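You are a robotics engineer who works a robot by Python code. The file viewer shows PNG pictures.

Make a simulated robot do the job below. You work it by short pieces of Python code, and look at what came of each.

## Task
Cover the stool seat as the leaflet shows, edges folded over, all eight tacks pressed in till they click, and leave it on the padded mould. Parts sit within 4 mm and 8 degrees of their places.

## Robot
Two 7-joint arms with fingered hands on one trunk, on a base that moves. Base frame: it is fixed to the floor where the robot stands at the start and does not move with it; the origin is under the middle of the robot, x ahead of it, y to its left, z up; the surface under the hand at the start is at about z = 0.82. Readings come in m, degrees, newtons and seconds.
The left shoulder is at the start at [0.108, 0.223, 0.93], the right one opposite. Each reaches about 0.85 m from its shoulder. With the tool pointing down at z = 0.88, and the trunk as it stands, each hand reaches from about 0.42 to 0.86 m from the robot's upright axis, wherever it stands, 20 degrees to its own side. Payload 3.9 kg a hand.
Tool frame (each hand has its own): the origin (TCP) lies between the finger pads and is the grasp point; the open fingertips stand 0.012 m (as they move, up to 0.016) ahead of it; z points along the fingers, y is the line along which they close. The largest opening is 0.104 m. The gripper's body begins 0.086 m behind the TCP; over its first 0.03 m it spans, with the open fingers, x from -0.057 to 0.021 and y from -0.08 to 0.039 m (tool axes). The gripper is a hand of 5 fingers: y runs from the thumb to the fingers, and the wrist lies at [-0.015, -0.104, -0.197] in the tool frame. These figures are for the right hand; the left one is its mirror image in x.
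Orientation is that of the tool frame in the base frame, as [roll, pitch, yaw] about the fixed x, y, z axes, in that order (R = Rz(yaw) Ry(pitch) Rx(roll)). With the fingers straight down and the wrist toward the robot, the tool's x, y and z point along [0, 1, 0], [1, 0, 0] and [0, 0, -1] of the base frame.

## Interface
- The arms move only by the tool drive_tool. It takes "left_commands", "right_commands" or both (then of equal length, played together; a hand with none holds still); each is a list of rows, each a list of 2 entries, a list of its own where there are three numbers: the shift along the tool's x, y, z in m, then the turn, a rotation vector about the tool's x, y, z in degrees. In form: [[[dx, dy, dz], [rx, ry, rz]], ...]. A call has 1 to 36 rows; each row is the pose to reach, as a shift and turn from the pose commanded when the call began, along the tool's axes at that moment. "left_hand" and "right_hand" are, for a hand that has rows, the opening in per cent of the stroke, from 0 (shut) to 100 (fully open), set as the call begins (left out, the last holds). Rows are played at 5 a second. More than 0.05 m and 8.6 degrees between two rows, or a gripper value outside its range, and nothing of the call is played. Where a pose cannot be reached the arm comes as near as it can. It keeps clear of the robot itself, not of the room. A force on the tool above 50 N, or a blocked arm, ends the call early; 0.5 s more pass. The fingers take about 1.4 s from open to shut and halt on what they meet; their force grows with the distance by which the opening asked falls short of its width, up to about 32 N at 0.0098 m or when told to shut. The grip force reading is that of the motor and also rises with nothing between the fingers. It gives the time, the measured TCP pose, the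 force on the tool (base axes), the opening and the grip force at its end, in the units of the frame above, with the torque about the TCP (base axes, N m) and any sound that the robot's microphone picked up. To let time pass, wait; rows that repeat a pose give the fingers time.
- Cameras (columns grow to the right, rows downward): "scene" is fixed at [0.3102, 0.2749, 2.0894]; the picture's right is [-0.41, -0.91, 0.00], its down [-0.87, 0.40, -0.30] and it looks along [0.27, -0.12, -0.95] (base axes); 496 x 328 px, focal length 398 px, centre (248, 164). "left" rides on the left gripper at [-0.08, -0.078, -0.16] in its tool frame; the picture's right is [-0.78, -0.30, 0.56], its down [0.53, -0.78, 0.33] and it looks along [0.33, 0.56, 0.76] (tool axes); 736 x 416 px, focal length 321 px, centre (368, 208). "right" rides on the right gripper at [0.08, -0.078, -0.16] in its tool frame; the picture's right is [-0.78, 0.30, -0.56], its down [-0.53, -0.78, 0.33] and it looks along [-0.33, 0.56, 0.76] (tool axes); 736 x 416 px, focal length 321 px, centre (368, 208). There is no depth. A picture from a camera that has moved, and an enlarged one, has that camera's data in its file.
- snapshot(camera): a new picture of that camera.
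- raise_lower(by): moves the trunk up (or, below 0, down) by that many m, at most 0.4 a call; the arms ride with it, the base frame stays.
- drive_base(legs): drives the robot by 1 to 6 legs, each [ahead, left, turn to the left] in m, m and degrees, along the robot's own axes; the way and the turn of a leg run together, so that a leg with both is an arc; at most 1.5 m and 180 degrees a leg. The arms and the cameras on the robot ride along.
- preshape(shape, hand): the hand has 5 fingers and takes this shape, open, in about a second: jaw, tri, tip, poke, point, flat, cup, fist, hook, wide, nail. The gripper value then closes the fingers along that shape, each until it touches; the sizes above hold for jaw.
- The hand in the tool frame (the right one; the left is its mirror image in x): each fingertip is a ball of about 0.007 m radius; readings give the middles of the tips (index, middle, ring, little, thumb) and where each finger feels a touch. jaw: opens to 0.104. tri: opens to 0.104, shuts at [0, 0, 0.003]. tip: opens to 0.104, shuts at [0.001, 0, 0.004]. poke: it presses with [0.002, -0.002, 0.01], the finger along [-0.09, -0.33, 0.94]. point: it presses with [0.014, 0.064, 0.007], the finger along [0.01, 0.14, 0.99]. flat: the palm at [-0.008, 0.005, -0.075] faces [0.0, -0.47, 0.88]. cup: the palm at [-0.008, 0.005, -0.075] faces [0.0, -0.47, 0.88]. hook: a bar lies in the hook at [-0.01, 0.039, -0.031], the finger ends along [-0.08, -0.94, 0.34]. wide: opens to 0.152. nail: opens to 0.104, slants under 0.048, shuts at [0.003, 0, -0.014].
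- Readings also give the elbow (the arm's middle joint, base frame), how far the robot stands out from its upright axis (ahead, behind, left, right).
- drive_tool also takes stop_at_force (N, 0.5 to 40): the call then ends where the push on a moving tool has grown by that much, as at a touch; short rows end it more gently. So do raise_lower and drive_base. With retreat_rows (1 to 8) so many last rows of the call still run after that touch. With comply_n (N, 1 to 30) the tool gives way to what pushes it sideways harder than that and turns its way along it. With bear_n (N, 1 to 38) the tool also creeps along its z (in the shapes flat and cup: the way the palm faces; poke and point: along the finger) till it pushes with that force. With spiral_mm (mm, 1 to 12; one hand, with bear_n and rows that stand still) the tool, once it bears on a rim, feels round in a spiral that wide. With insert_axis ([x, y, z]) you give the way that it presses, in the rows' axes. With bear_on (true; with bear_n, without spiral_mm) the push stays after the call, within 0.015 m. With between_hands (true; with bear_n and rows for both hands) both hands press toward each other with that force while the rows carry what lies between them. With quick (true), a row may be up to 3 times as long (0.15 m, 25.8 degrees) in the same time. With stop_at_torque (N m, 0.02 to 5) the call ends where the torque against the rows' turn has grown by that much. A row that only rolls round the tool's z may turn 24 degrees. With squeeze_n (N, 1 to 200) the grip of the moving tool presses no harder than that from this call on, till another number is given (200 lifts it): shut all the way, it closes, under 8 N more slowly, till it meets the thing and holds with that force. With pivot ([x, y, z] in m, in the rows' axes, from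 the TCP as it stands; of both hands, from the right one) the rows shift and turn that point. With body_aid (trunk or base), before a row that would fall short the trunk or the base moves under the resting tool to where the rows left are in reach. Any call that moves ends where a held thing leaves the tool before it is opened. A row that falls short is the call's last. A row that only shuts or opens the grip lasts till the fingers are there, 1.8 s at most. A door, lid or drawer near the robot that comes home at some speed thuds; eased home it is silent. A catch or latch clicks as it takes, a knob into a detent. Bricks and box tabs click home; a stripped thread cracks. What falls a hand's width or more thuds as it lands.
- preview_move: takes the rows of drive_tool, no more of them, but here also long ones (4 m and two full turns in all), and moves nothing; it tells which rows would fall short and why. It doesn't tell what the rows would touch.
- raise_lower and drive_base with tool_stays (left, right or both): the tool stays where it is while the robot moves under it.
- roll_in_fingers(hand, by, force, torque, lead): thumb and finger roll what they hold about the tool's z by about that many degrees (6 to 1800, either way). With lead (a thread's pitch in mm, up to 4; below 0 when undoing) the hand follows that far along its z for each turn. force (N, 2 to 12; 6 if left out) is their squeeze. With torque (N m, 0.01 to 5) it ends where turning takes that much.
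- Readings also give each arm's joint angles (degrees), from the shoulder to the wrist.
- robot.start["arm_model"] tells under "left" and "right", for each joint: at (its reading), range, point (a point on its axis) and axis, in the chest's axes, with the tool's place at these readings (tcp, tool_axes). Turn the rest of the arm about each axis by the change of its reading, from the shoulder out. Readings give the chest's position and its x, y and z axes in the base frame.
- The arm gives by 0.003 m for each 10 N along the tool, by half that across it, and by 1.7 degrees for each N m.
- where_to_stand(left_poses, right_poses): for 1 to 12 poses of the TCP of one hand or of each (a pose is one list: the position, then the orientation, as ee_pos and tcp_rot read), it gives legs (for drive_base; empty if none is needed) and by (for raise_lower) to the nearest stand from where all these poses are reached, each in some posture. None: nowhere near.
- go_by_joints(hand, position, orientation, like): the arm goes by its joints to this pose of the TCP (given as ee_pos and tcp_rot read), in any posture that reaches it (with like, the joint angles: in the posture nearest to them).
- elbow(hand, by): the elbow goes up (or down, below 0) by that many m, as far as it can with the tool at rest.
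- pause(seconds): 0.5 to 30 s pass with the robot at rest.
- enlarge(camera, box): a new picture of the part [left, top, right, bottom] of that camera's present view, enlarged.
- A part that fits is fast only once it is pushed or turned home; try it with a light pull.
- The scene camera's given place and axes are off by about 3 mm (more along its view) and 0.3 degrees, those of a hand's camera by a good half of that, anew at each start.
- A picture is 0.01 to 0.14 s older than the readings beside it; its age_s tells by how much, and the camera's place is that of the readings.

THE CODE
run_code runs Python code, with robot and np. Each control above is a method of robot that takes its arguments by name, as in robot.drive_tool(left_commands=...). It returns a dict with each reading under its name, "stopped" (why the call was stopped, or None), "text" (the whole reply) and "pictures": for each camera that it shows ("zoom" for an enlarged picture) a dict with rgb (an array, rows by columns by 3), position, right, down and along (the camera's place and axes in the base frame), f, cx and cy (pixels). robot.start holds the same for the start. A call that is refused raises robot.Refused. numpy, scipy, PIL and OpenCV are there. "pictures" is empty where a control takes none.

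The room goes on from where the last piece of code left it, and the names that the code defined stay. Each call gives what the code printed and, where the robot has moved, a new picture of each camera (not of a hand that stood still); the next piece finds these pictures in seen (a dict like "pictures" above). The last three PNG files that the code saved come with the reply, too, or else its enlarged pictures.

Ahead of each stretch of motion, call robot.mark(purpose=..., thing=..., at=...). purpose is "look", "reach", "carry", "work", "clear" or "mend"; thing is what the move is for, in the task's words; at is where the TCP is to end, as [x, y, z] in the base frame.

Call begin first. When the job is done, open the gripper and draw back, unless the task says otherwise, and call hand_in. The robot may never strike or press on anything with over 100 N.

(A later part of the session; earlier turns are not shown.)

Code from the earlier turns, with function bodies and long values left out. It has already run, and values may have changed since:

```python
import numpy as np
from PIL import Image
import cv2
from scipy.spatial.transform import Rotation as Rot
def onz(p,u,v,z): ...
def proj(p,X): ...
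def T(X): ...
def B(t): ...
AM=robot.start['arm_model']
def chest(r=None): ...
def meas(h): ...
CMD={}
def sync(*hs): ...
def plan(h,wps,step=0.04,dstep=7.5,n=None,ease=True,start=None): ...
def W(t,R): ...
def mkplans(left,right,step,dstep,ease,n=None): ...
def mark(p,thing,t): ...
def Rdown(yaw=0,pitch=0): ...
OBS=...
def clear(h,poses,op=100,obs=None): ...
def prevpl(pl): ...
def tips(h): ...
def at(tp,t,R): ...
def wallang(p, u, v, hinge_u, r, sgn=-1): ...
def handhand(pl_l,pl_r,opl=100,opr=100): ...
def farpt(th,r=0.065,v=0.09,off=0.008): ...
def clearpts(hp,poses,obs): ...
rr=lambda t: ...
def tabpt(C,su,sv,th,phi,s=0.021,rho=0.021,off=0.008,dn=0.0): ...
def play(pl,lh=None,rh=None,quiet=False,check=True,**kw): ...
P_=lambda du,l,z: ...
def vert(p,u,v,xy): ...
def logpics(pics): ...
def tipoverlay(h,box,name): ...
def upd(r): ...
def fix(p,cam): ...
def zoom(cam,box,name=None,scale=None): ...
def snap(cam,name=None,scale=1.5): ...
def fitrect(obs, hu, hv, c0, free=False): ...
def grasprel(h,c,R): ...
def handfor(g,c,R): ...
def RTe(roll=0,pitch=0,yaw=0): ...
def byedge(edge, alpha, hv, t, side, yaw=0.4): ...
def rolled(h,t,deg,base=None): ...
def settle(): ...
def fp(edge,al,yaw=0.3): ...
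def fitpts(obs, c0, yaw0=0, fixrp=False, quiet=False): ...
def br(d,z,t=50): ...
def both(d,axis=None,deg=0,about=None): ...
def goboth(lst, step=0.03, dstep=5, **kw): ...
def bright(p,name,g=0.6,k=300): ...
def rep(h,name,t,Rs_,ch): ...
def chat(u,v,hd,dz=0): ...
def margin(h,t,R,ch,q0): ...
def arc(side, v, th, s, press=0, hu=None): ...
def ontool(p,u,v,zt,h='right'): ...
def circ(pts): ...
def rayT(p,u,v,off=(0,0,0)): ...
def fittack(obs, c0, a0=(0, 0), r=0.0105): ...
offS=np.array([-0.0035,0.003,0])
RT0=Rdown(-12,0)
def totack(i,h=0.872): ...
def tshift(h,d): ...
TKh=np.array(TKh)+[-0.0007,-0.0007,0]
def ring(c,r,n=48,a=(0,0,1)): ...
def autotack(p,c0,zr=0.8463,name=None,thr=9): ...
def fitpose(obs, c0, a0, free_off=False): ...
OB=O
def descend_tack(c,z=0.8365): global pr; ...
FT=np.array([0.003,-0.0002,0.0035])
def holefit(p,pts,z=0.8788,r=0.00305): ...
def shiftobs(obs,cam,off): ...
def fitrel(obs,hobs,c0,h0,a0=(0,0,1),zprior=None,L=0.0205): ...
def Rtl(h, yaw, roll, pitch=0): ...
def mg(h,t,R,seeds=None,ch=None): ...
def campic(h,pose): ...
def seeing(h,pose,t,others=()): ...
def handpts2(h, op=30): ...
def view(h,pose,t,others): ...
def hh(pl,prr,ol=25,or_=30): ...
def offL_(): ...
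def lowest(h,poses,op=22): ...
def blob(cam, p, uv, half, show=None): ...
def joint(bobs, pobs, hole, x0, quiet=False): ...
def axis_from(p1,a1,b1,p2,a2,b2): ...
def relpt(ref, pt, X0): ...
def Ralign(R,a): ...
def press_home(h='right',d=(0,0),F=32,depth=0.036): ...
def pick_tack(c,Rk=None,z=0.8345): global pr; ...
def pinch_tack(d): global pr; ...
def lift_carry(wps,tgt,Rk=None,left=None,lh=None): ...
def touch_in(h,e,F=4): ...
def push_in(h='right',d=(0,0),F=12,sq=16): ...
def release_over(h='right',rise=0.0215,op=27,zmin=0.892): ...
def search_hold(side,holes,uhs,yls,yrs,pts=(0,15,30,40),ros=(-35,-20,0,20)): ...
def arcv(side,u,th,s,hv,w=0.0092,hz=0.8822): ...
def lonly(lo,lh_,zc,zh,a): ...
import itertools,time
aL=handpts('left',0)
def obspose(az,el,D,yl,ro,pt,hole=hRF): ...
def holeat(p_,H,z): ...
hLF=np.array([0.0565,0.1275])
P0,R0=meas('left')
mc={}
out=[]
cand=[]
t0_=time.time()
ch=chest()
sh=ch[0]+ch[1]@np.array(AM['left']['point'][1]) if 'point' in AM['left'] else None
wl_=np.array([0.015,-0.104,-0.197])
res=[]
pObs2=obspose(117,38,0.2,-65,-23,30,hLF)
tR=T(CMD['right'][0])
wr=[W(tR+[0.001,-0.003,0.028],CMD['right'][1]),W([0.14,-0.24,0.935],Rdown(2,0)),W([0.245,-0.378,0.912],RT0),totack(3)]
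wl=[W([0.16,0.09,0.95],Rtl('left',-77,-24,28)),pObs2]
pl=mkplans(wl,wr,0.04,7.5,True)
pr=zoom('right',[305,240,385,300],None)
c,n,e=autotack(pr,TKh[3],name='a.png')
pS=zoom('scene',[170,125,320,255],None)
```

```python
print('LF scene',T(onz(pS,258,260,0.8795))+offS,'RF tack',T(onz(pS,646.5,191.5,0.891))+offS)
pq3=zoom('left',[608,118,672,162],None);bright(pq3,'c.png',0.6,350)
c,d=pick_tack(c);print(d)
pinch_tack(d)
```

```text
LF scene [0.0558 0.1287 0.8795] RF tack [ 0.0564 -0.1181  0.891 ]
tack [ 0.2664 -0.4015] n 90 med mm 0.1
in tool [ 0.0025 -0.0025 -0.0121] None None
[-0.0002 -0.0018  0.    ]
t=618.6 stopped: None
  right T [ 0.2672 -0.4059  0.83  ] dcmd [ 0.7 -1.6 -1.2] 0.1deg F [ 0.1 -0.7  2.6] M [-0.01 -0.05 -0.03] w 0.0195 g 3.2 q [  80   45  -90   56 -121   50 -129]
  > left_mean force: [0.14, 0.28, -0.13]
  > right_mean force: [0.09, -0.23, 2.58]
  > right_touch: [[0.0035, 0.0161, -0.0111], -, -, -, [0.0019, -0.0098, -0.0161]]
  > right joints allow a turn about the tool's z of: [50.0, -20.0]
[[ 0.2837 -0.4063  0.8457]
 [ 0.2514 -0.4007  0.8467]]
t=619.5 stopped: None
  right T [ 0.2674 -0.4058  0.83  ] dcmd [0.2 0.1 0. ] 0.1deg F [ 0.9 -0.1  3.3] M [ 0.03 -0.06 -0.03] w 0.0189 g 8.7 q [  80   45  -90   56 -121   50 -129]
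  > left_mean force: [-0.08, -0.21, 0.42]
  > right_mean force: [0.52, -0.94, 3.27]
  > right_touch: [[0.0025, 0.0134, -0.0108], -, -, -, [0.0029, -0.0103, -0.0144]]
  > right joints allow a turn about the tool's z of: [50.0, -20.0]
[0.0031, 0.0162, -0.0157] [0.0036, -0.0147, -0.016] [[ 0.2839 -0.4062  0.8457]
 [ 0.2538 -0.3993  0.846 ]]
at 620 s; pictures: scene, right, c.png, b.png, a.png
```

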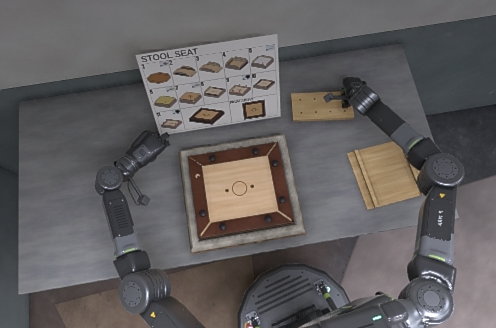

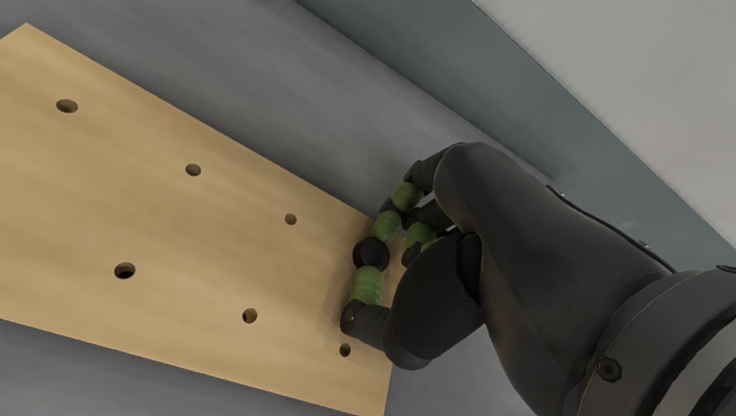

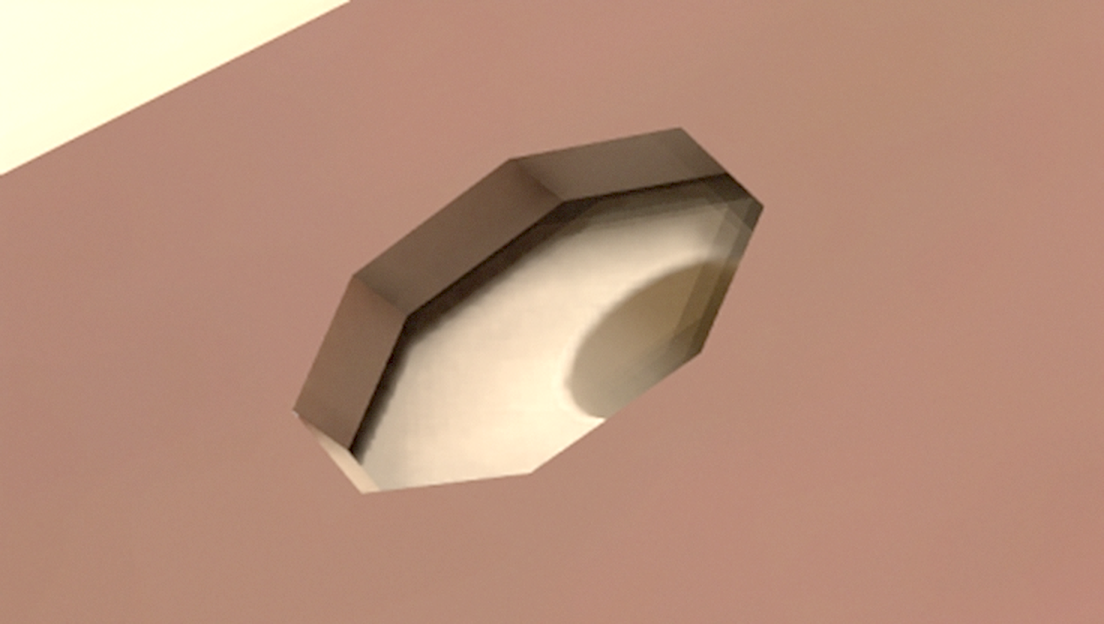

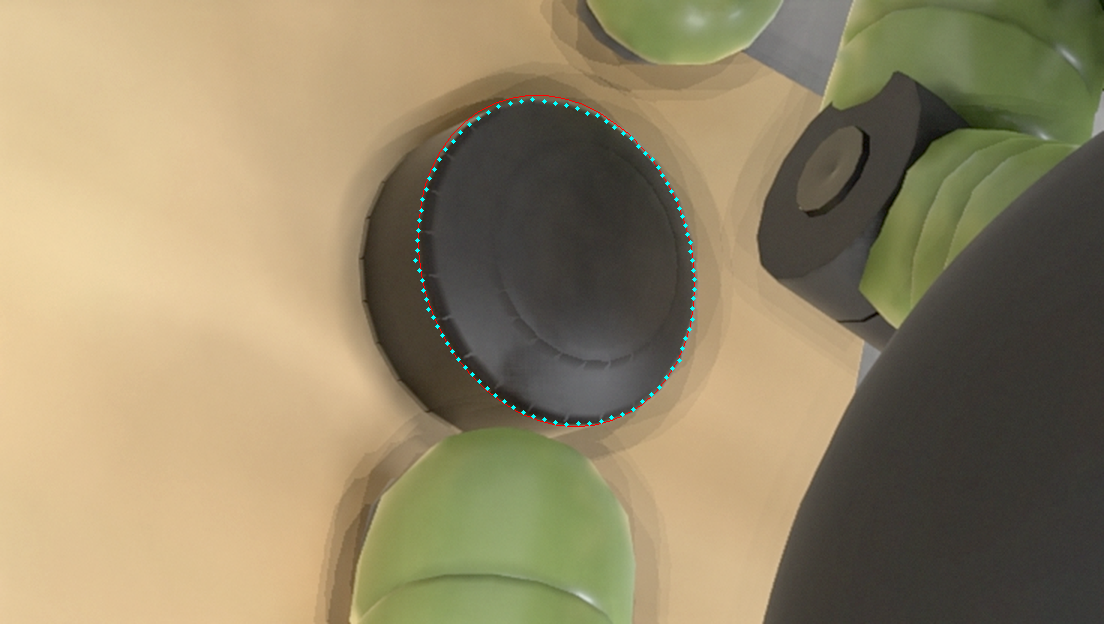

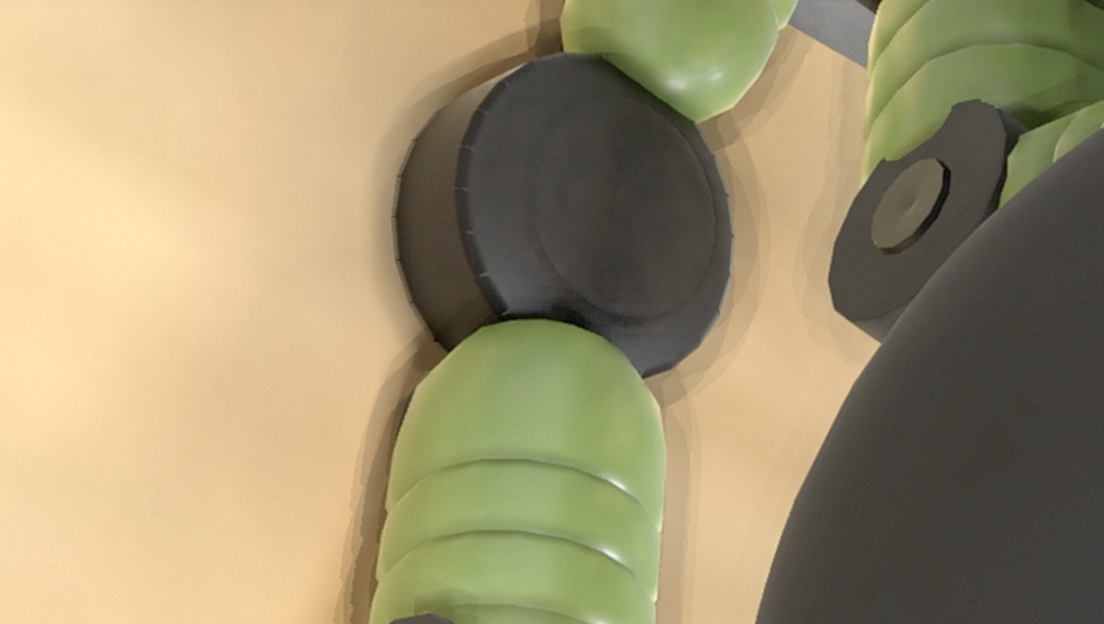

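```python
hLF=np.array([0.056,0.1285]);RL4=Rdown(42,0)
sync();t0=T(CMD['right'][0])
wr=[W([0.14,-0.27,0.935],Rdown(2,0)),W([0.07,-0.05,0.94],Rdown(24,0)),at(FT,[hLF[0],hLF[1]-0.014,0.922],Rdown(41,0)),at(FT,[*hLF,0.896],RL4)]
st=(CMD['right'][0]+[0,0,0.028],CMD['right'][1])
p=plan('right',[W([t0[0]-0.02,t0[1]+0.012,0.895],RT0)]+wr,0.04,7.5,start=st)
m_=min(hh(CMD['left'],q,0,25) for q in p);print(len(p),m_);clear('right',p,25)
if m_>0.04:
    ok=lift_carry(wr,[*hLF,0.899]);print(ok)
    pr=zoom('right',[335,235,405,285],None);bright(pr,'a.png',0.7,330)
    q=proj(campic('left',meas('left')),B([*hLF,0.9]));print(q)
    pq=zoom('left',[int(q[0])-60,int(q[1])-48,int(q[0])+60,int(q[1])+45],None);bright(pq,'b.png',0.7,330)
```

```text
18 0.05486059736713525
right 18 {'table': (0.0421, 0, [0.002, 0.02, 0.004]), 'mould': (0.0175, 17, [0.002, 0.02, 0.004]), 'leaflet': (0.1376, 6, [0.006, 0.041, -0.035]), 'stack': (0.0535, 4, [0.0, -0.02, 0.003]), 'box': (-0.0335, 17, [0.0, -0.02, 0.003])}
gap 0.030899999999999997 9.0 [0.0033, 0.0109, -0.0129] [0.0031, -0.0096, -0.0149]
right 8 {'table': (0.0414, 0, [0.002, 0.02, 0.004]), 'mould': (0.058, 7, [0.002, 0.02, 0.004]), 'leaflet': (0.1377, 6, [0.006, 0.041, -0.035]), 'stack': (0.0537, 4, [0.0, -0.02, 0.003]), 'box': (0.0409, 7, [0.002, 0.02, 0.004])}
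hand-hand (0.0549, 16, [-0.01, 0.028, -0.08], [0.01, 0.028, -0.08])
t=625.0 stopped: None
  right T [0.0596 0.1271 0.8969] dcmd [ 1.4  0.7 -2.6] 0.4deg F [ 1.1  0.6 -0.9] M [ 0.03 -0.01 -0.01] w 0.0172 g 8.9 q [  87   -1  -90   62 -120   57 -136]
  > right_touch: [[0.0014, 0.0111, -0.0119], -, -, -, [0.0015, -0.0103, -0.0135]]
  > right joints allow a turn about the tool's z of: [50.0, -20.0]
[0.0031, 0.0162, -0.0157] [0.0002, -0.0154, -0.0159]
True
[620.8245 114.528 ]
at 625 s; pictures: scene, right, a.png, b.png
```

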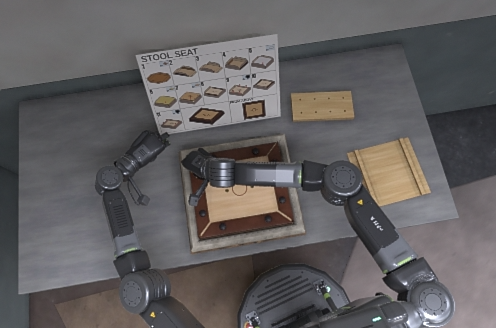

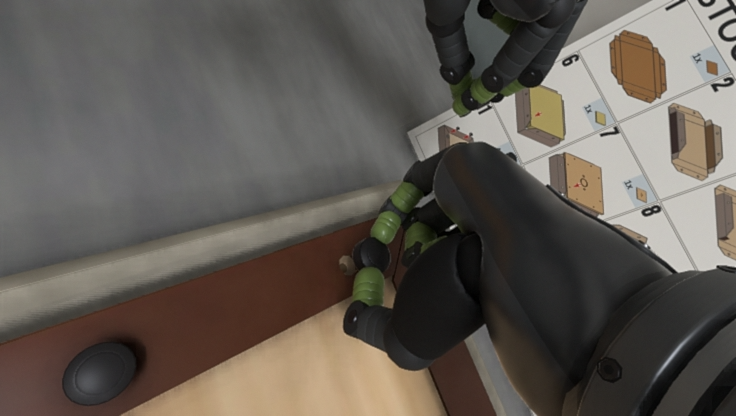

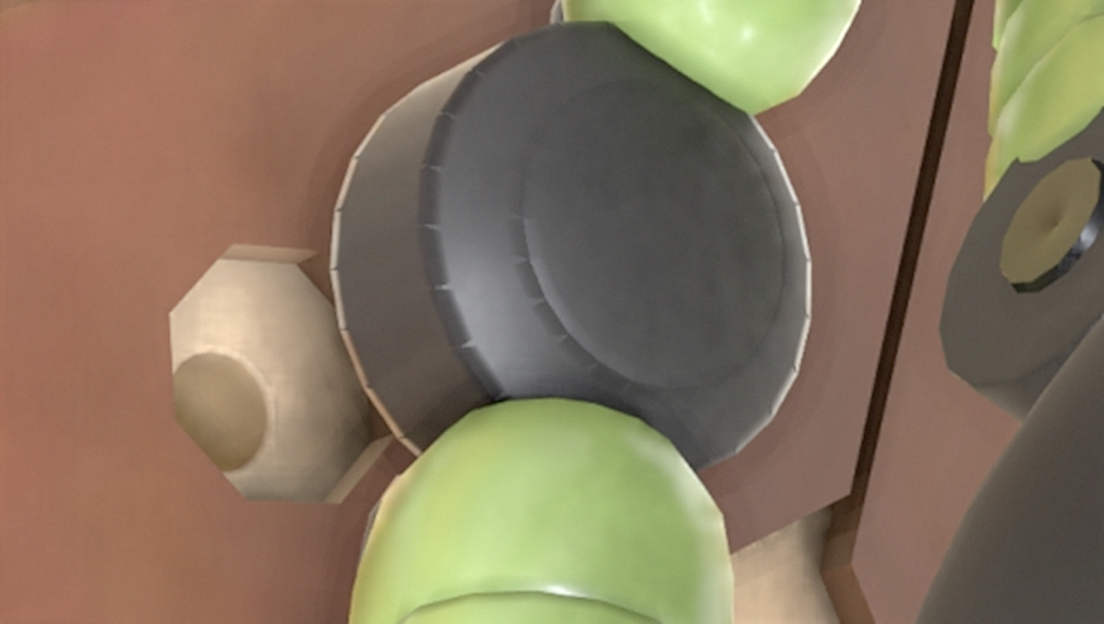

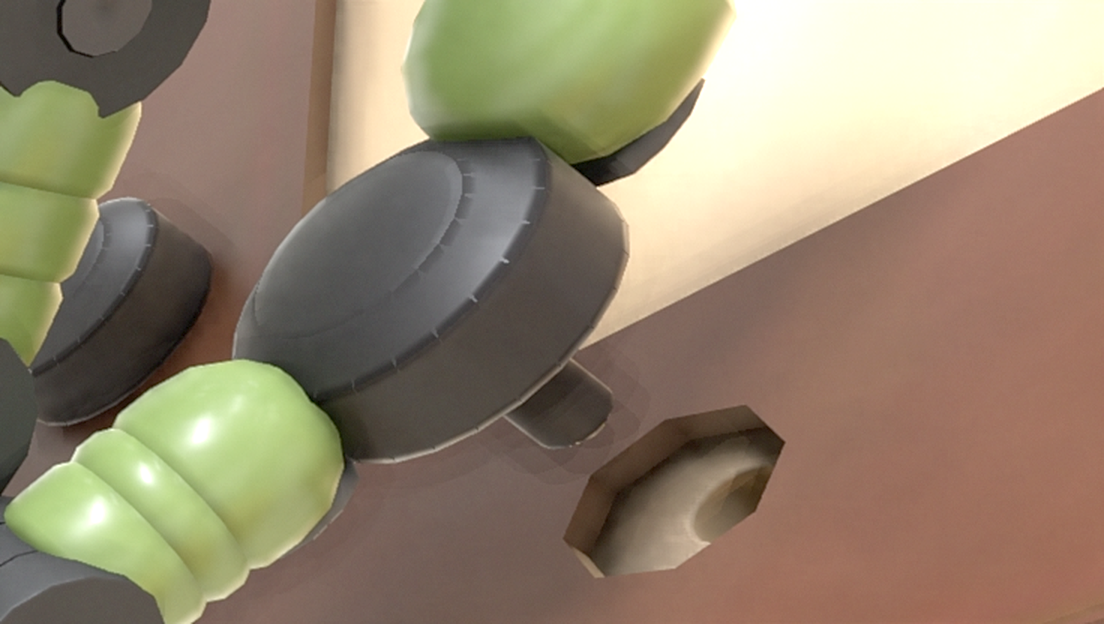

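```python
obs=OB('r',pr,[(419,226),(421,167),(440,113),(470,69),(510,38),(557,22),(602,21),(775,148),(799,204),(811,263),(810,320),(798,371),(774,418),(740,452),(430,289),(456,348),(492,397)],0,0.0105)\
+OB('r',pr,[(386,111),(355,156),(335,210),(330,268),(339,330),(364,389),(399,440)],0.0075,0.0105)\
+OB('l',pq,[(531,138),(547,156),(548,188),(536,226),(511,265),(478,304),(440,339),(398,368),(355,391),(322,402),(235,340),(241,315)],0,0.0105)\
+OB('l',pq,[(619,208),(629,228),(628,258),(616,293),(592,332),(560,368),(520,404),(478,431),(435,451),(392,463),(358,461)],0.0075,0.0105)+OB('l',pq,[(579.5,420)],0.0192,0)
hobs=OB('r',pr,[(175,375),(190,357),(215,352),(242,363),(262,390),(268,422),(260,452),(240,469)],0,0.00305)+OB('l',pq,[(768,467),(745,468),(720,482),(701,503),(694,523),(700,538),(710,542)],0,0.00305)
tz=T(meas('right')[0])[2]
c,a,h3,ft=fitrel(obs,hobs,[*hLF,tz+0.0165],hLF,zprior=tz+0.0165)
c_,a_,h3_,ft_=fitrel(obs,hobs,[*hLF,tz+0.0165],hLF)
```

```text
rim [0.0575 0.1298 0.9143] axis [0.002 0.004 1.   ] tilt 0.3 off [1.  0.3 1.1] hole [0.0553 0.1295 0.8815] rms 0.09 
FOOT-HOLE mm [ 2.2  0.2 12.3]
rim [0.0573 0.1298 0.9145] axis [0.003 0.003 1.   ] tilt 0.3 off [0.9 0.3 1.3] hole [0.0551 0.1295 0.8817] rms 0.09 
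FOOT-HOLE mm [ 2.1  0.2 12.3]
at 625 s; pictures: none, as the robot has not moved
```

```python
e=touch_in('right',ft-h3)
pr=zoom('right',[335,235,405,285],None);bright(pr,'a.png',0.7,330)
pq=zoom('left',[int(q[0])-60,int(q[1])-48,int(q[0])+60,int(q[1])+45],None);bright(pq,'b.png',0.7,330)
```

```text
t=627.2 stopped: stopped in row 7 (right hand): the force on the tool changed by as much as was asked; the commanded pose now lies on the row's line, as far along as the tool got
  right T [0.0571 0.1265 0.8848] dcmd [-0.4 -0.5  4.2] 0.0deg F [ 1.7  0.5 -0.3] M [-0.02  0.   -0.03] w 0.0173 g 8.9 q [  86   -1  -91   62 -122   56 -135]
  > right_touch: [[0.0017, 0.0107, -0.0111], -, -, -, [0.003, -0.0101, -0.0155]]
  > right joints allow a turn about the tool's z of: [50.0, -20.0]
  > stopped in row 7 (right hand): the force on the tool changed by as much as was asked; the commanded pose now lies on the row's line, as far along as the tool got
moved [ -2.5114  -0.6729 -12.1   ] foot-hole now [-0.3508 -0.4746  0.2123] [0.0031, 0.0162, -0.0157] [0.0034, -0.0149, -0.0155]
at 627 s; pictures: scene, right, a.png, b.png
```

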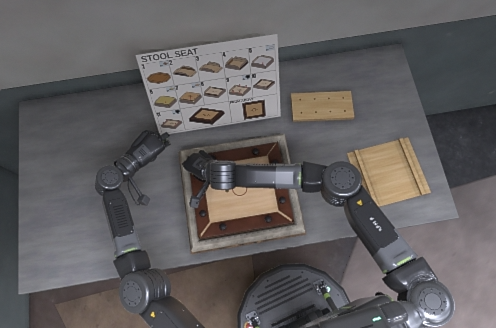

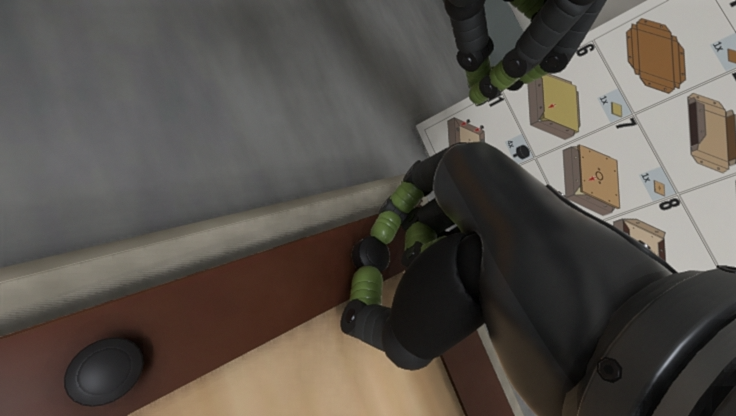

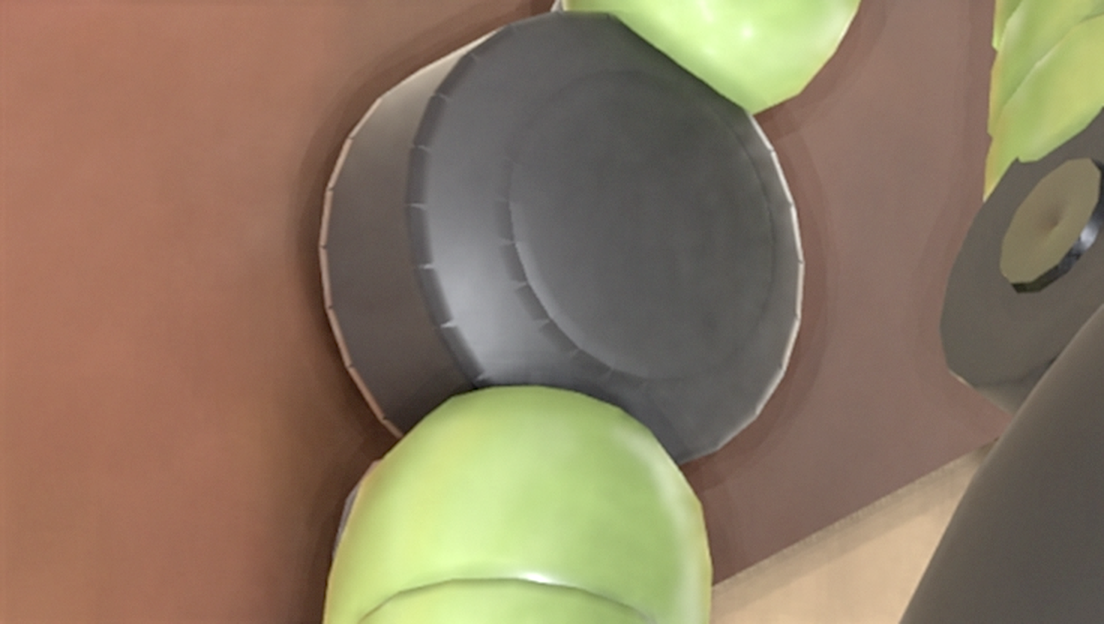

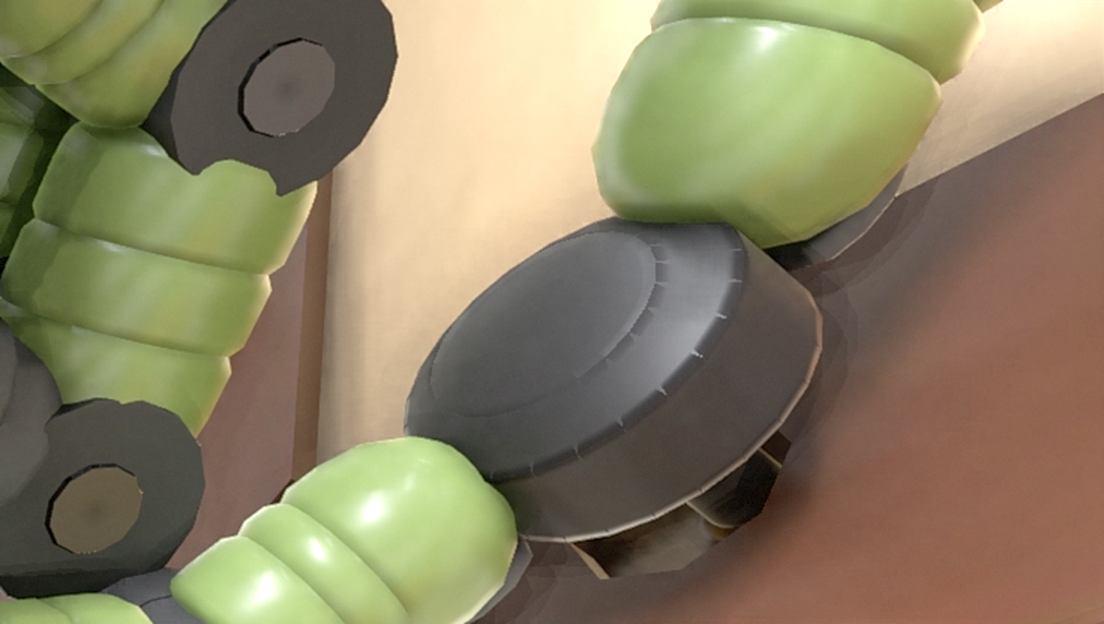

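```python
obs=OB('r',pr,[(406,206),(412,148),(433,96),(466,55),(507,26),(555,12),(600,12),(772,150),(795,205),(804,262),(800,319),(785,371),(758,417),(722,449),(414,266),(437,325),(475,385)],0,0.0105)\
+OB('r',pr,[(381,96),(348,138),(326,190),(319,248),(326,308),(348,368),(383,421)],0.0075,0.0105)\
+OB('l',pq,[(730,224),(746,247),(745,282),(730,319),(703,357),(668,394),(626,428),(580,456),(533,474),(495,482),(405,420),(411,392)],0,0.0105)\
+OB('l',pq,[(812,294),(822,316),(821,348),(808,386),(781,424),(746,462),(703,494),(656,519),(610,536),(565,543),(528,539)],0.0075,0.0105)
tz=T(meas('right')[0])[2]
c,a,h3,ft=fitrel(obs,hobs,[*hLF,tz+0.0165],hLF,zprior=tz+0.0165)
lo=[o for o in obs if o[0]=='l'];lh_=[o for o in hobs if o[0]=='l']
for dz in (-1.5,-1,-0.5,0,0.5): print(dz,lonly(lo,lh_,0.880+0.0205+dz/1000,0.880,a))
```

```text
rim [0.0548 0.13   0.9006] axis [-0.017  0.004  1.   ] tilt 1.0 off [1.3 1.  0.3] hole [0.056  0.1295 0.8801] rms 0.09 
FOOT-HOLE mm [-0.8  0.4  0. ]
-1.5 (array([ 0.2056, -1.2977]), np.float64(0.12102742421723424))
-1 (array([-0.0675, -0.7468]), np.float64(0.10676922964779686))
-0.5 (array([-0.3413, -0.1966]), np.float64(0.09837914799090505))
0 (array([-0.615 ,  0.3532]), np.float64(0.09735459616476344))
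0.5 (array([-0.8887,  0.9027]), np.float64(0.10371423496744248))
at 627 s; pictures: none, as the robot has not moved
```

```python
push_in(d=(0.0002,-0.0005))
pr=zoom('right',[335,235,405,285],None);bright(pr,'a.png',0.7,330)
pq=zoom('left',[int(q[0])-60,int(q[1])-38,int(q[0])+60,int(q[1])+55],None);bright(pq,'b.png',0.7,330)
```

```text
t=628.9 stopped: None
  right T [0.0572 0.127  0.88  ] dcmd [-0.   1.1 -4.8] 0.2deg F [-0.3 -1.9 11.7] M [0.03 0.01 0.  ] w 0.018 g 16.1 q [  85   -1  -92   62 -122   55 -135]
  > left_mean force: [-0.15, 0.12, -0.11]
  > right_mean force: [0.45, -0.92, 8.63]
  > right_touch: [[0.0009, 0.0109, -0.0106], -, -, -, [0.002, -0.0107, -0.0104]]
  > right joints allow a turn about the tool's z of: [50.0, -20.0]
moved [ 0.1604  0.5606 -4.8   ] [0.0031, 0.0162, -0.0157] [0.0016, -0.0151, -0.0162]
at 629 s; pictures: scene, right, a.png, b.png
```

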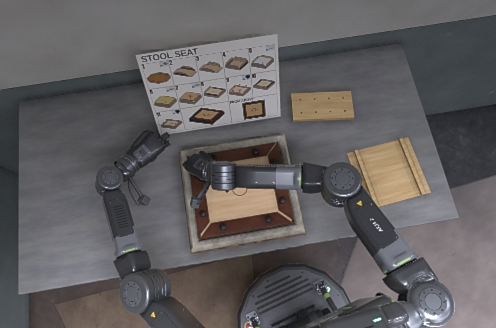

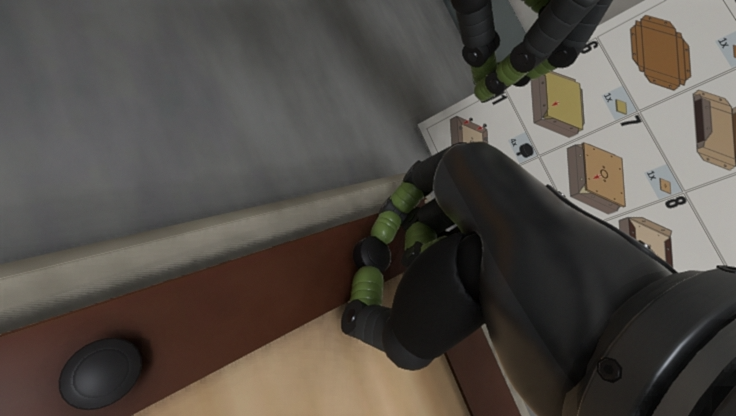

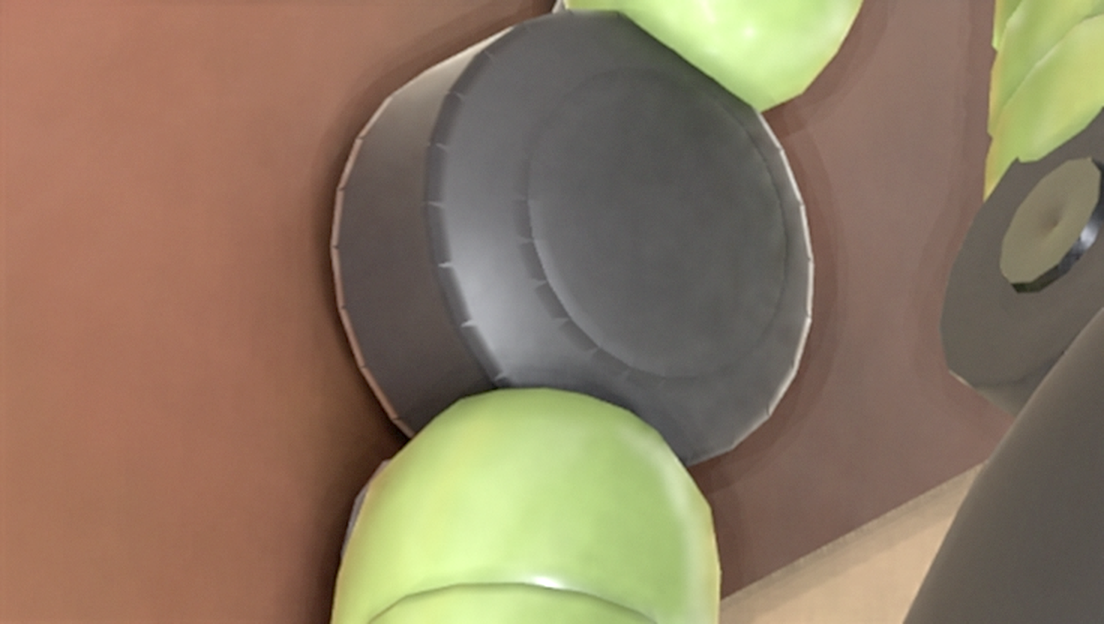

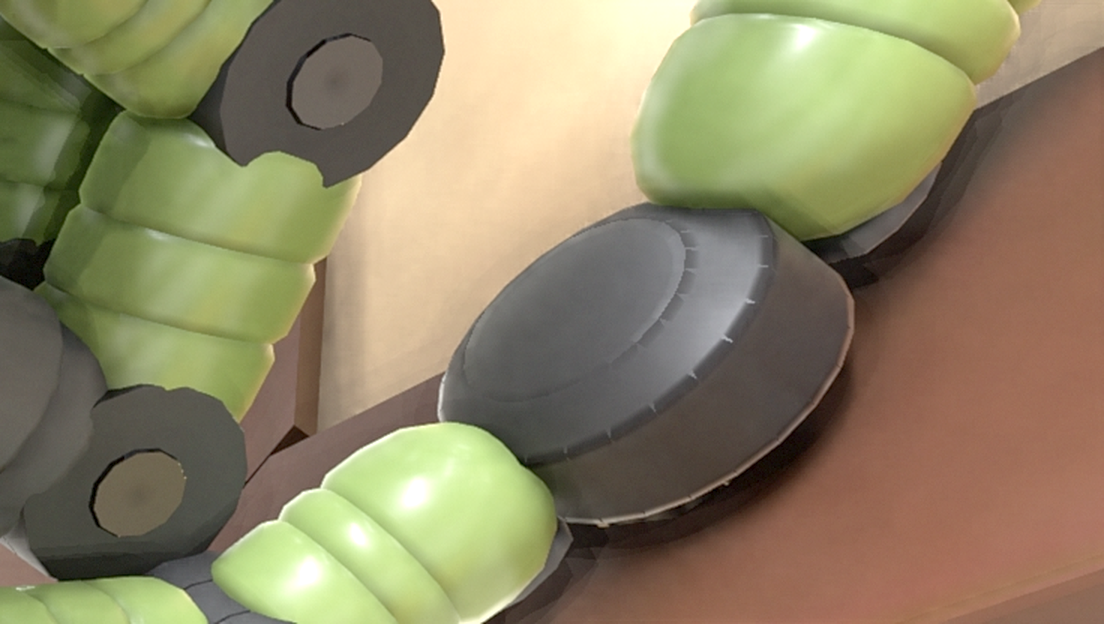

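```python
dd=release_over();print(dd)
print(tips('right')[[0,4]])
pr=zoom('right',[325,230,415,300],None);bright(pr,'a.png',0.7,330)
pq=zoom('left',[int(q[0])-60,int(q[1])-48,int(q[0])+60,int(q[1])+45],None);bright(pq,'b.png',0.7,330)
```

```text
t=630.2 stopped: None
  right T [0.057  0.126  0.8947] dcmd [-0.3 -1.  -6.8] 0.5deg F [-0.6 -0.5  0.9] M [-0.04  0.01  0.  ] w 0.0276 g 0.1 q [  87   -1  -91   62 -121   57 -135]
  > right joints allow a turn about the tool's z of: [50.0, -20.0]
[0.0035, 0.0054, -0.0125] [0.0022, -0.0062, -0.0154] None
[ 0.0003  0.001  -0.0147]
[[0.0585 0.1322 0.9068]
 [0.0508 0.1235 0.9097]]
at 632 s; pictures: scene, right, a.png, b.png
```

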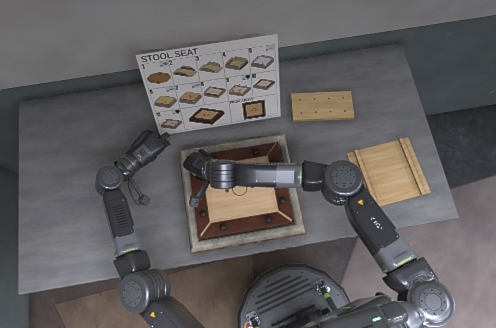

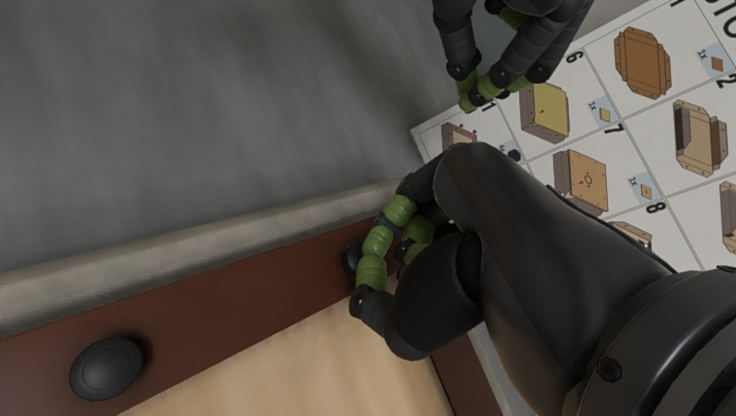

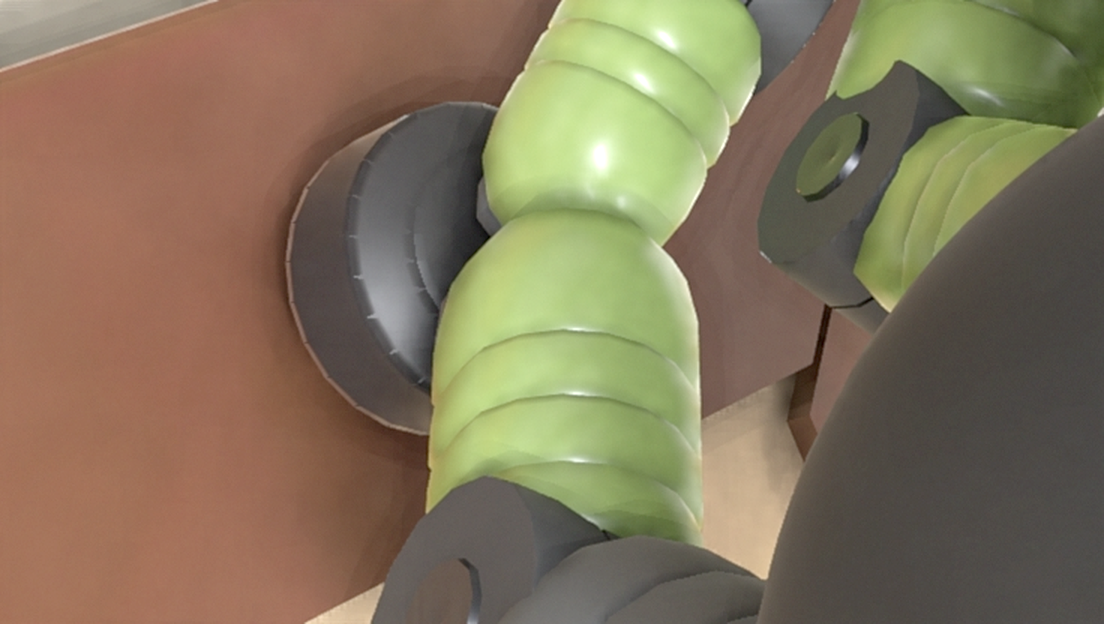

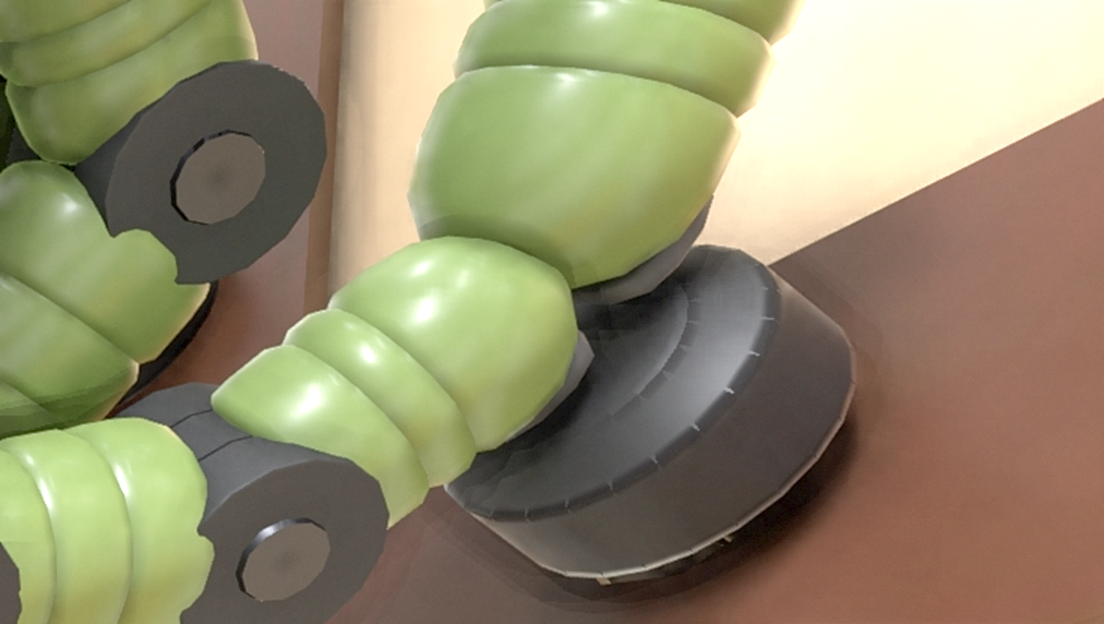

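```python
mark('work','tack',[0.057,0.126,0.885])
r=press_home('right',d=(-0.001,-0.0025),depth=0.0405)
print(tips('right')[[0,4]])
pq=zoom('left',[int(q[0])-60,int(q[1])-38,int(q[0])+60,int(q[1])+55],None);bright(pq,'b.png',0.7,330)
pS2=zoom('scene',[170,125,320,255],None);bright(pS2,'c.png',0.7,320)
```

```text
t=634.1 stopped: stopped in row 8 (right hand): the force on the tool changed by as much as was asked; the commanded pose now lies on the row's line, as far along as the tool got
  right T [0.0593 0.1276 0.8863] dcmd [ 3.5  4.1 32.5] 0.7deg F [0.6 0.1 5.4] M [0.04 0.03 0.02] w 0.0 g 12.1 q [  86   -1  -91   62 -121   55 -135]
  > right joints allow a turn about the tool's z of: [50.0, -20.0]
  > heard: snap
  > stopped in row 8 (right hand): the force on the tool changed by as much as was asked; the commanded pose now lies on the row's line, as far along as the tool got
[[0.0585 0.1328 0.9013]
 [0.0529 0.1246 0.9021]]
at 634 s; pictures: scene, right, b.png, c.png
```

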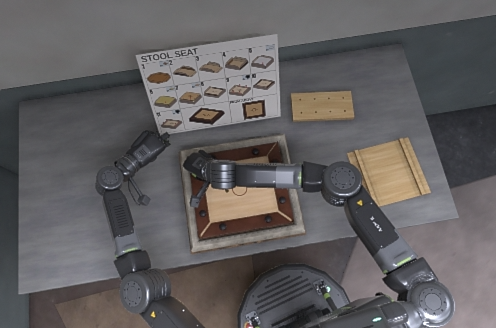

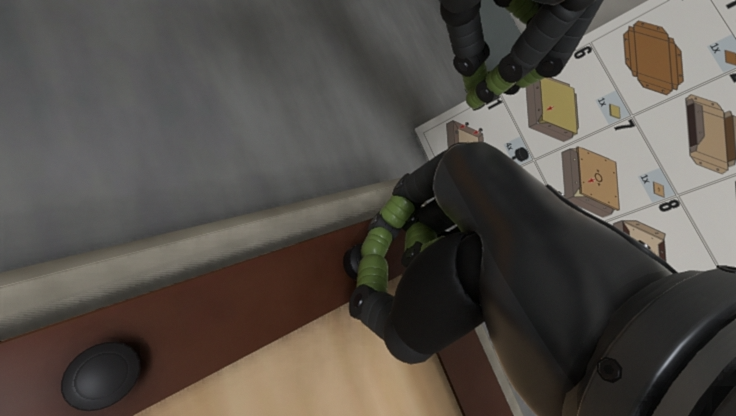

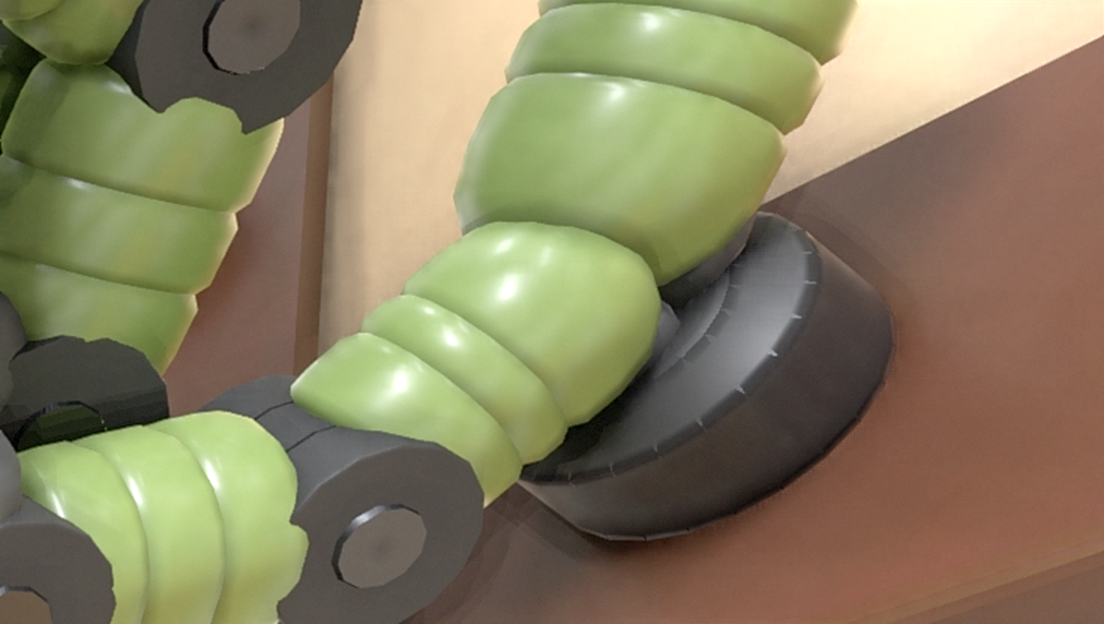

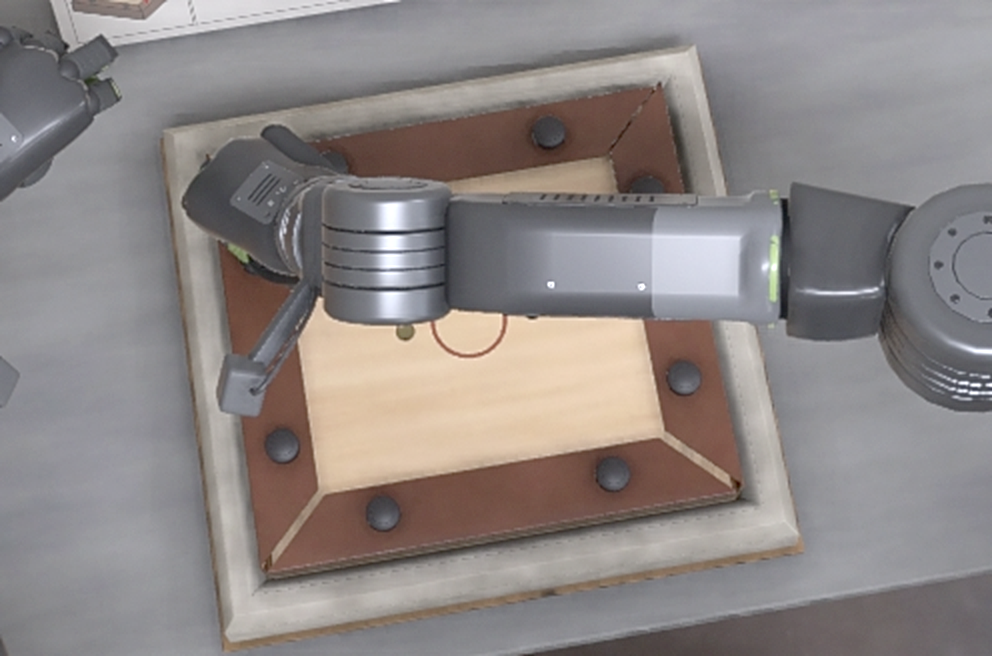

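```python
def crop4(p,pts,name,s=8,w=30):
    ims=[]
    for x,y in pts:
        im=p['rgb'][y-w:y+w,x-w:x+w];ims.append(cv2.resize(im,None,fx=s,fy=s,interpolation=cv2.INTER_CUBIC))
    im=np.vstack([np.hstack(ims[:2]),np.hstack(ims[2:])]);Image.fromarray(np.clip((im/255.)**0.8*300,0,255).astype(np.uint8)).save(name)
crop4(pS,[(190,148),(675,66),(250,605),(768,515)],'a.png',s=5,w=50)
for nm,box in (('tack NL',(363,493,403,533)),('tack NR',(593,453,633,493)),('tack FR',(528,112,568,152)),('LN',(262,424,302,464)),('RN',(664,357,704,397))):
    g1=cv2.cvtColor(pS['rgb'][box[1]:box[3],box[0]:box[2]],cv2.COLOR_RGB2GRAY);r1=pS['rgb'][box[1]:box[3],box[0]:box[2]].astype(float);r2=pS2['rgb'][box[1]:box[3],box[0]:box[2]].astype(float)
    o=[]
    for r_ in (r1,r2):
        m=(r_[...,0]-r_[...,2])<8;ys,xs=np.nonzero(m);o.append(T(onz(pS,xs.mean()+box[0]+.5,ys.mean()+box[1]+.5,0.888)))
    print(nm,o[0],((o[1]-o[0])*1000).round(2))
```

```text
tack NL [-0.1112  0.0712  0.888 ] [-0.82  0.06  0.  ]
tack NR [-0.1108 -0.0687  0.888 ] [-0.53 -0.09  0.  ]
tack FR [ 0.1101 -0.068   0.888 ] [-0.85  0.35  0.  ]
LN [-0.0609  0.1256  0.888 ] [-0.62 -0.26  0.  ]
RN [-0.06   -0.1221  0.888 ] [-0.47 -0.03  0.  ]
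at 634 s; pictures: a.png
```

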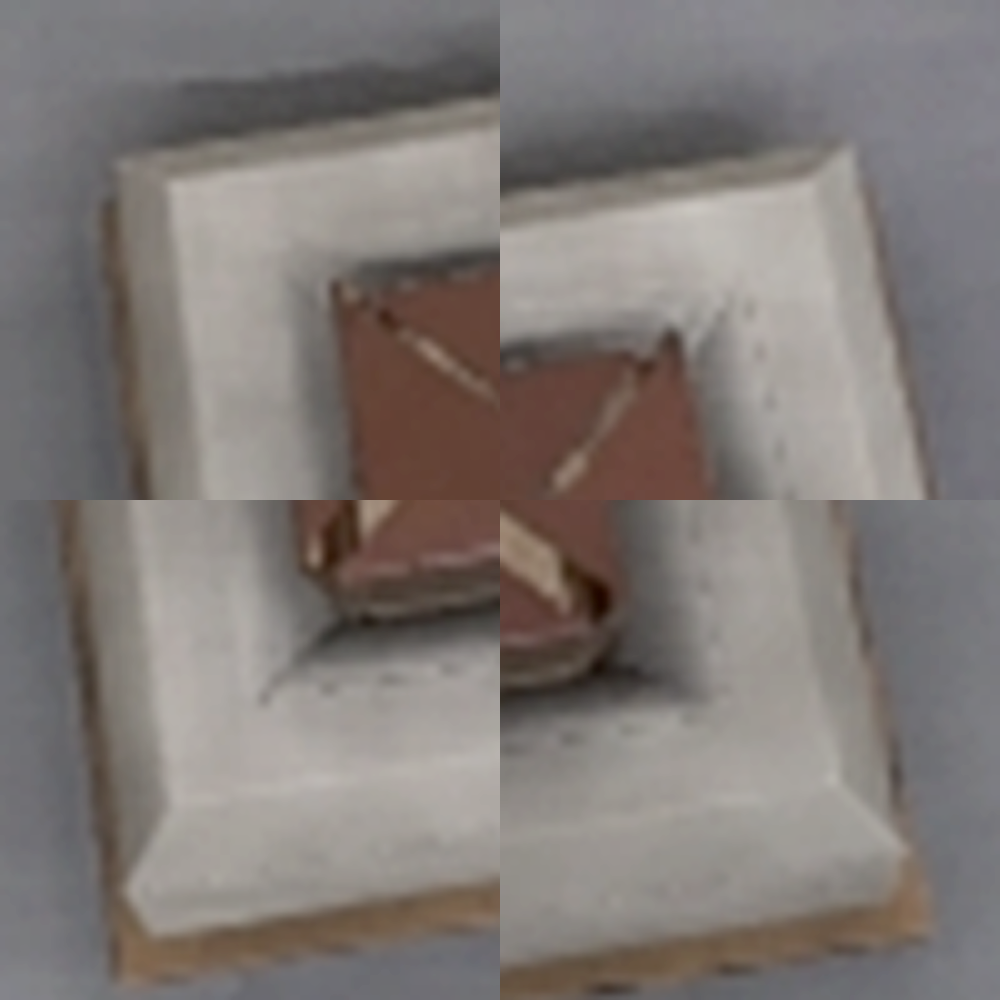

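```python
M=np.array([T(onz(pS,x,y,0.871)) for x,y in [(174,134.6),(688,52),(235,616.2),(785.2,521)]]);print(M,M.mean(0))
C=np.array([T(onz(pS,x,y,0.8835)) for x,y in [(207,155),(660.6,82),(260.4,569),(741.6,485)]]);print(C,C.mean(0))
print('ring',T(onz(pS,469.2,320,0.8805)))
print('near edge',T(onz(pS,290,567.5,0.8835)),T(onz(pS,725,493,0.8835)),'far edge',T(onz(pS,235,153.5,0.8835)),T(onz(pS,635,89,0.8835)))
```

```text
[[ 0.1538  0.169   0.871 ]
 [ 0.1553 -0.1679  0.871 ]
 [-0.1552  0.1682  0.871 ]
 [-0.1538 -0.1678  0.871 ]] [0.     0.0004 0.871 ]
[[ 0.1321  0.1485  0.8835]
 [ 0.1332 -0.1446  0.8835]
 [-0.1317  0.1483  0.8835]
 [-0.1298 -0.1443  0.8835]] [0.0009 0.002  0.8835]
ring [-0.0009  0.0014  0.8805]
near edge [-0.1338  0.1308  0.8835] [-0.1329 -0.1335  0.8835] far edge [0.1302 0.1308 0.8835] [ 0.1312 -0.1275  0.8835]
at 634 s; pictures: none, as the robot has not moved
```

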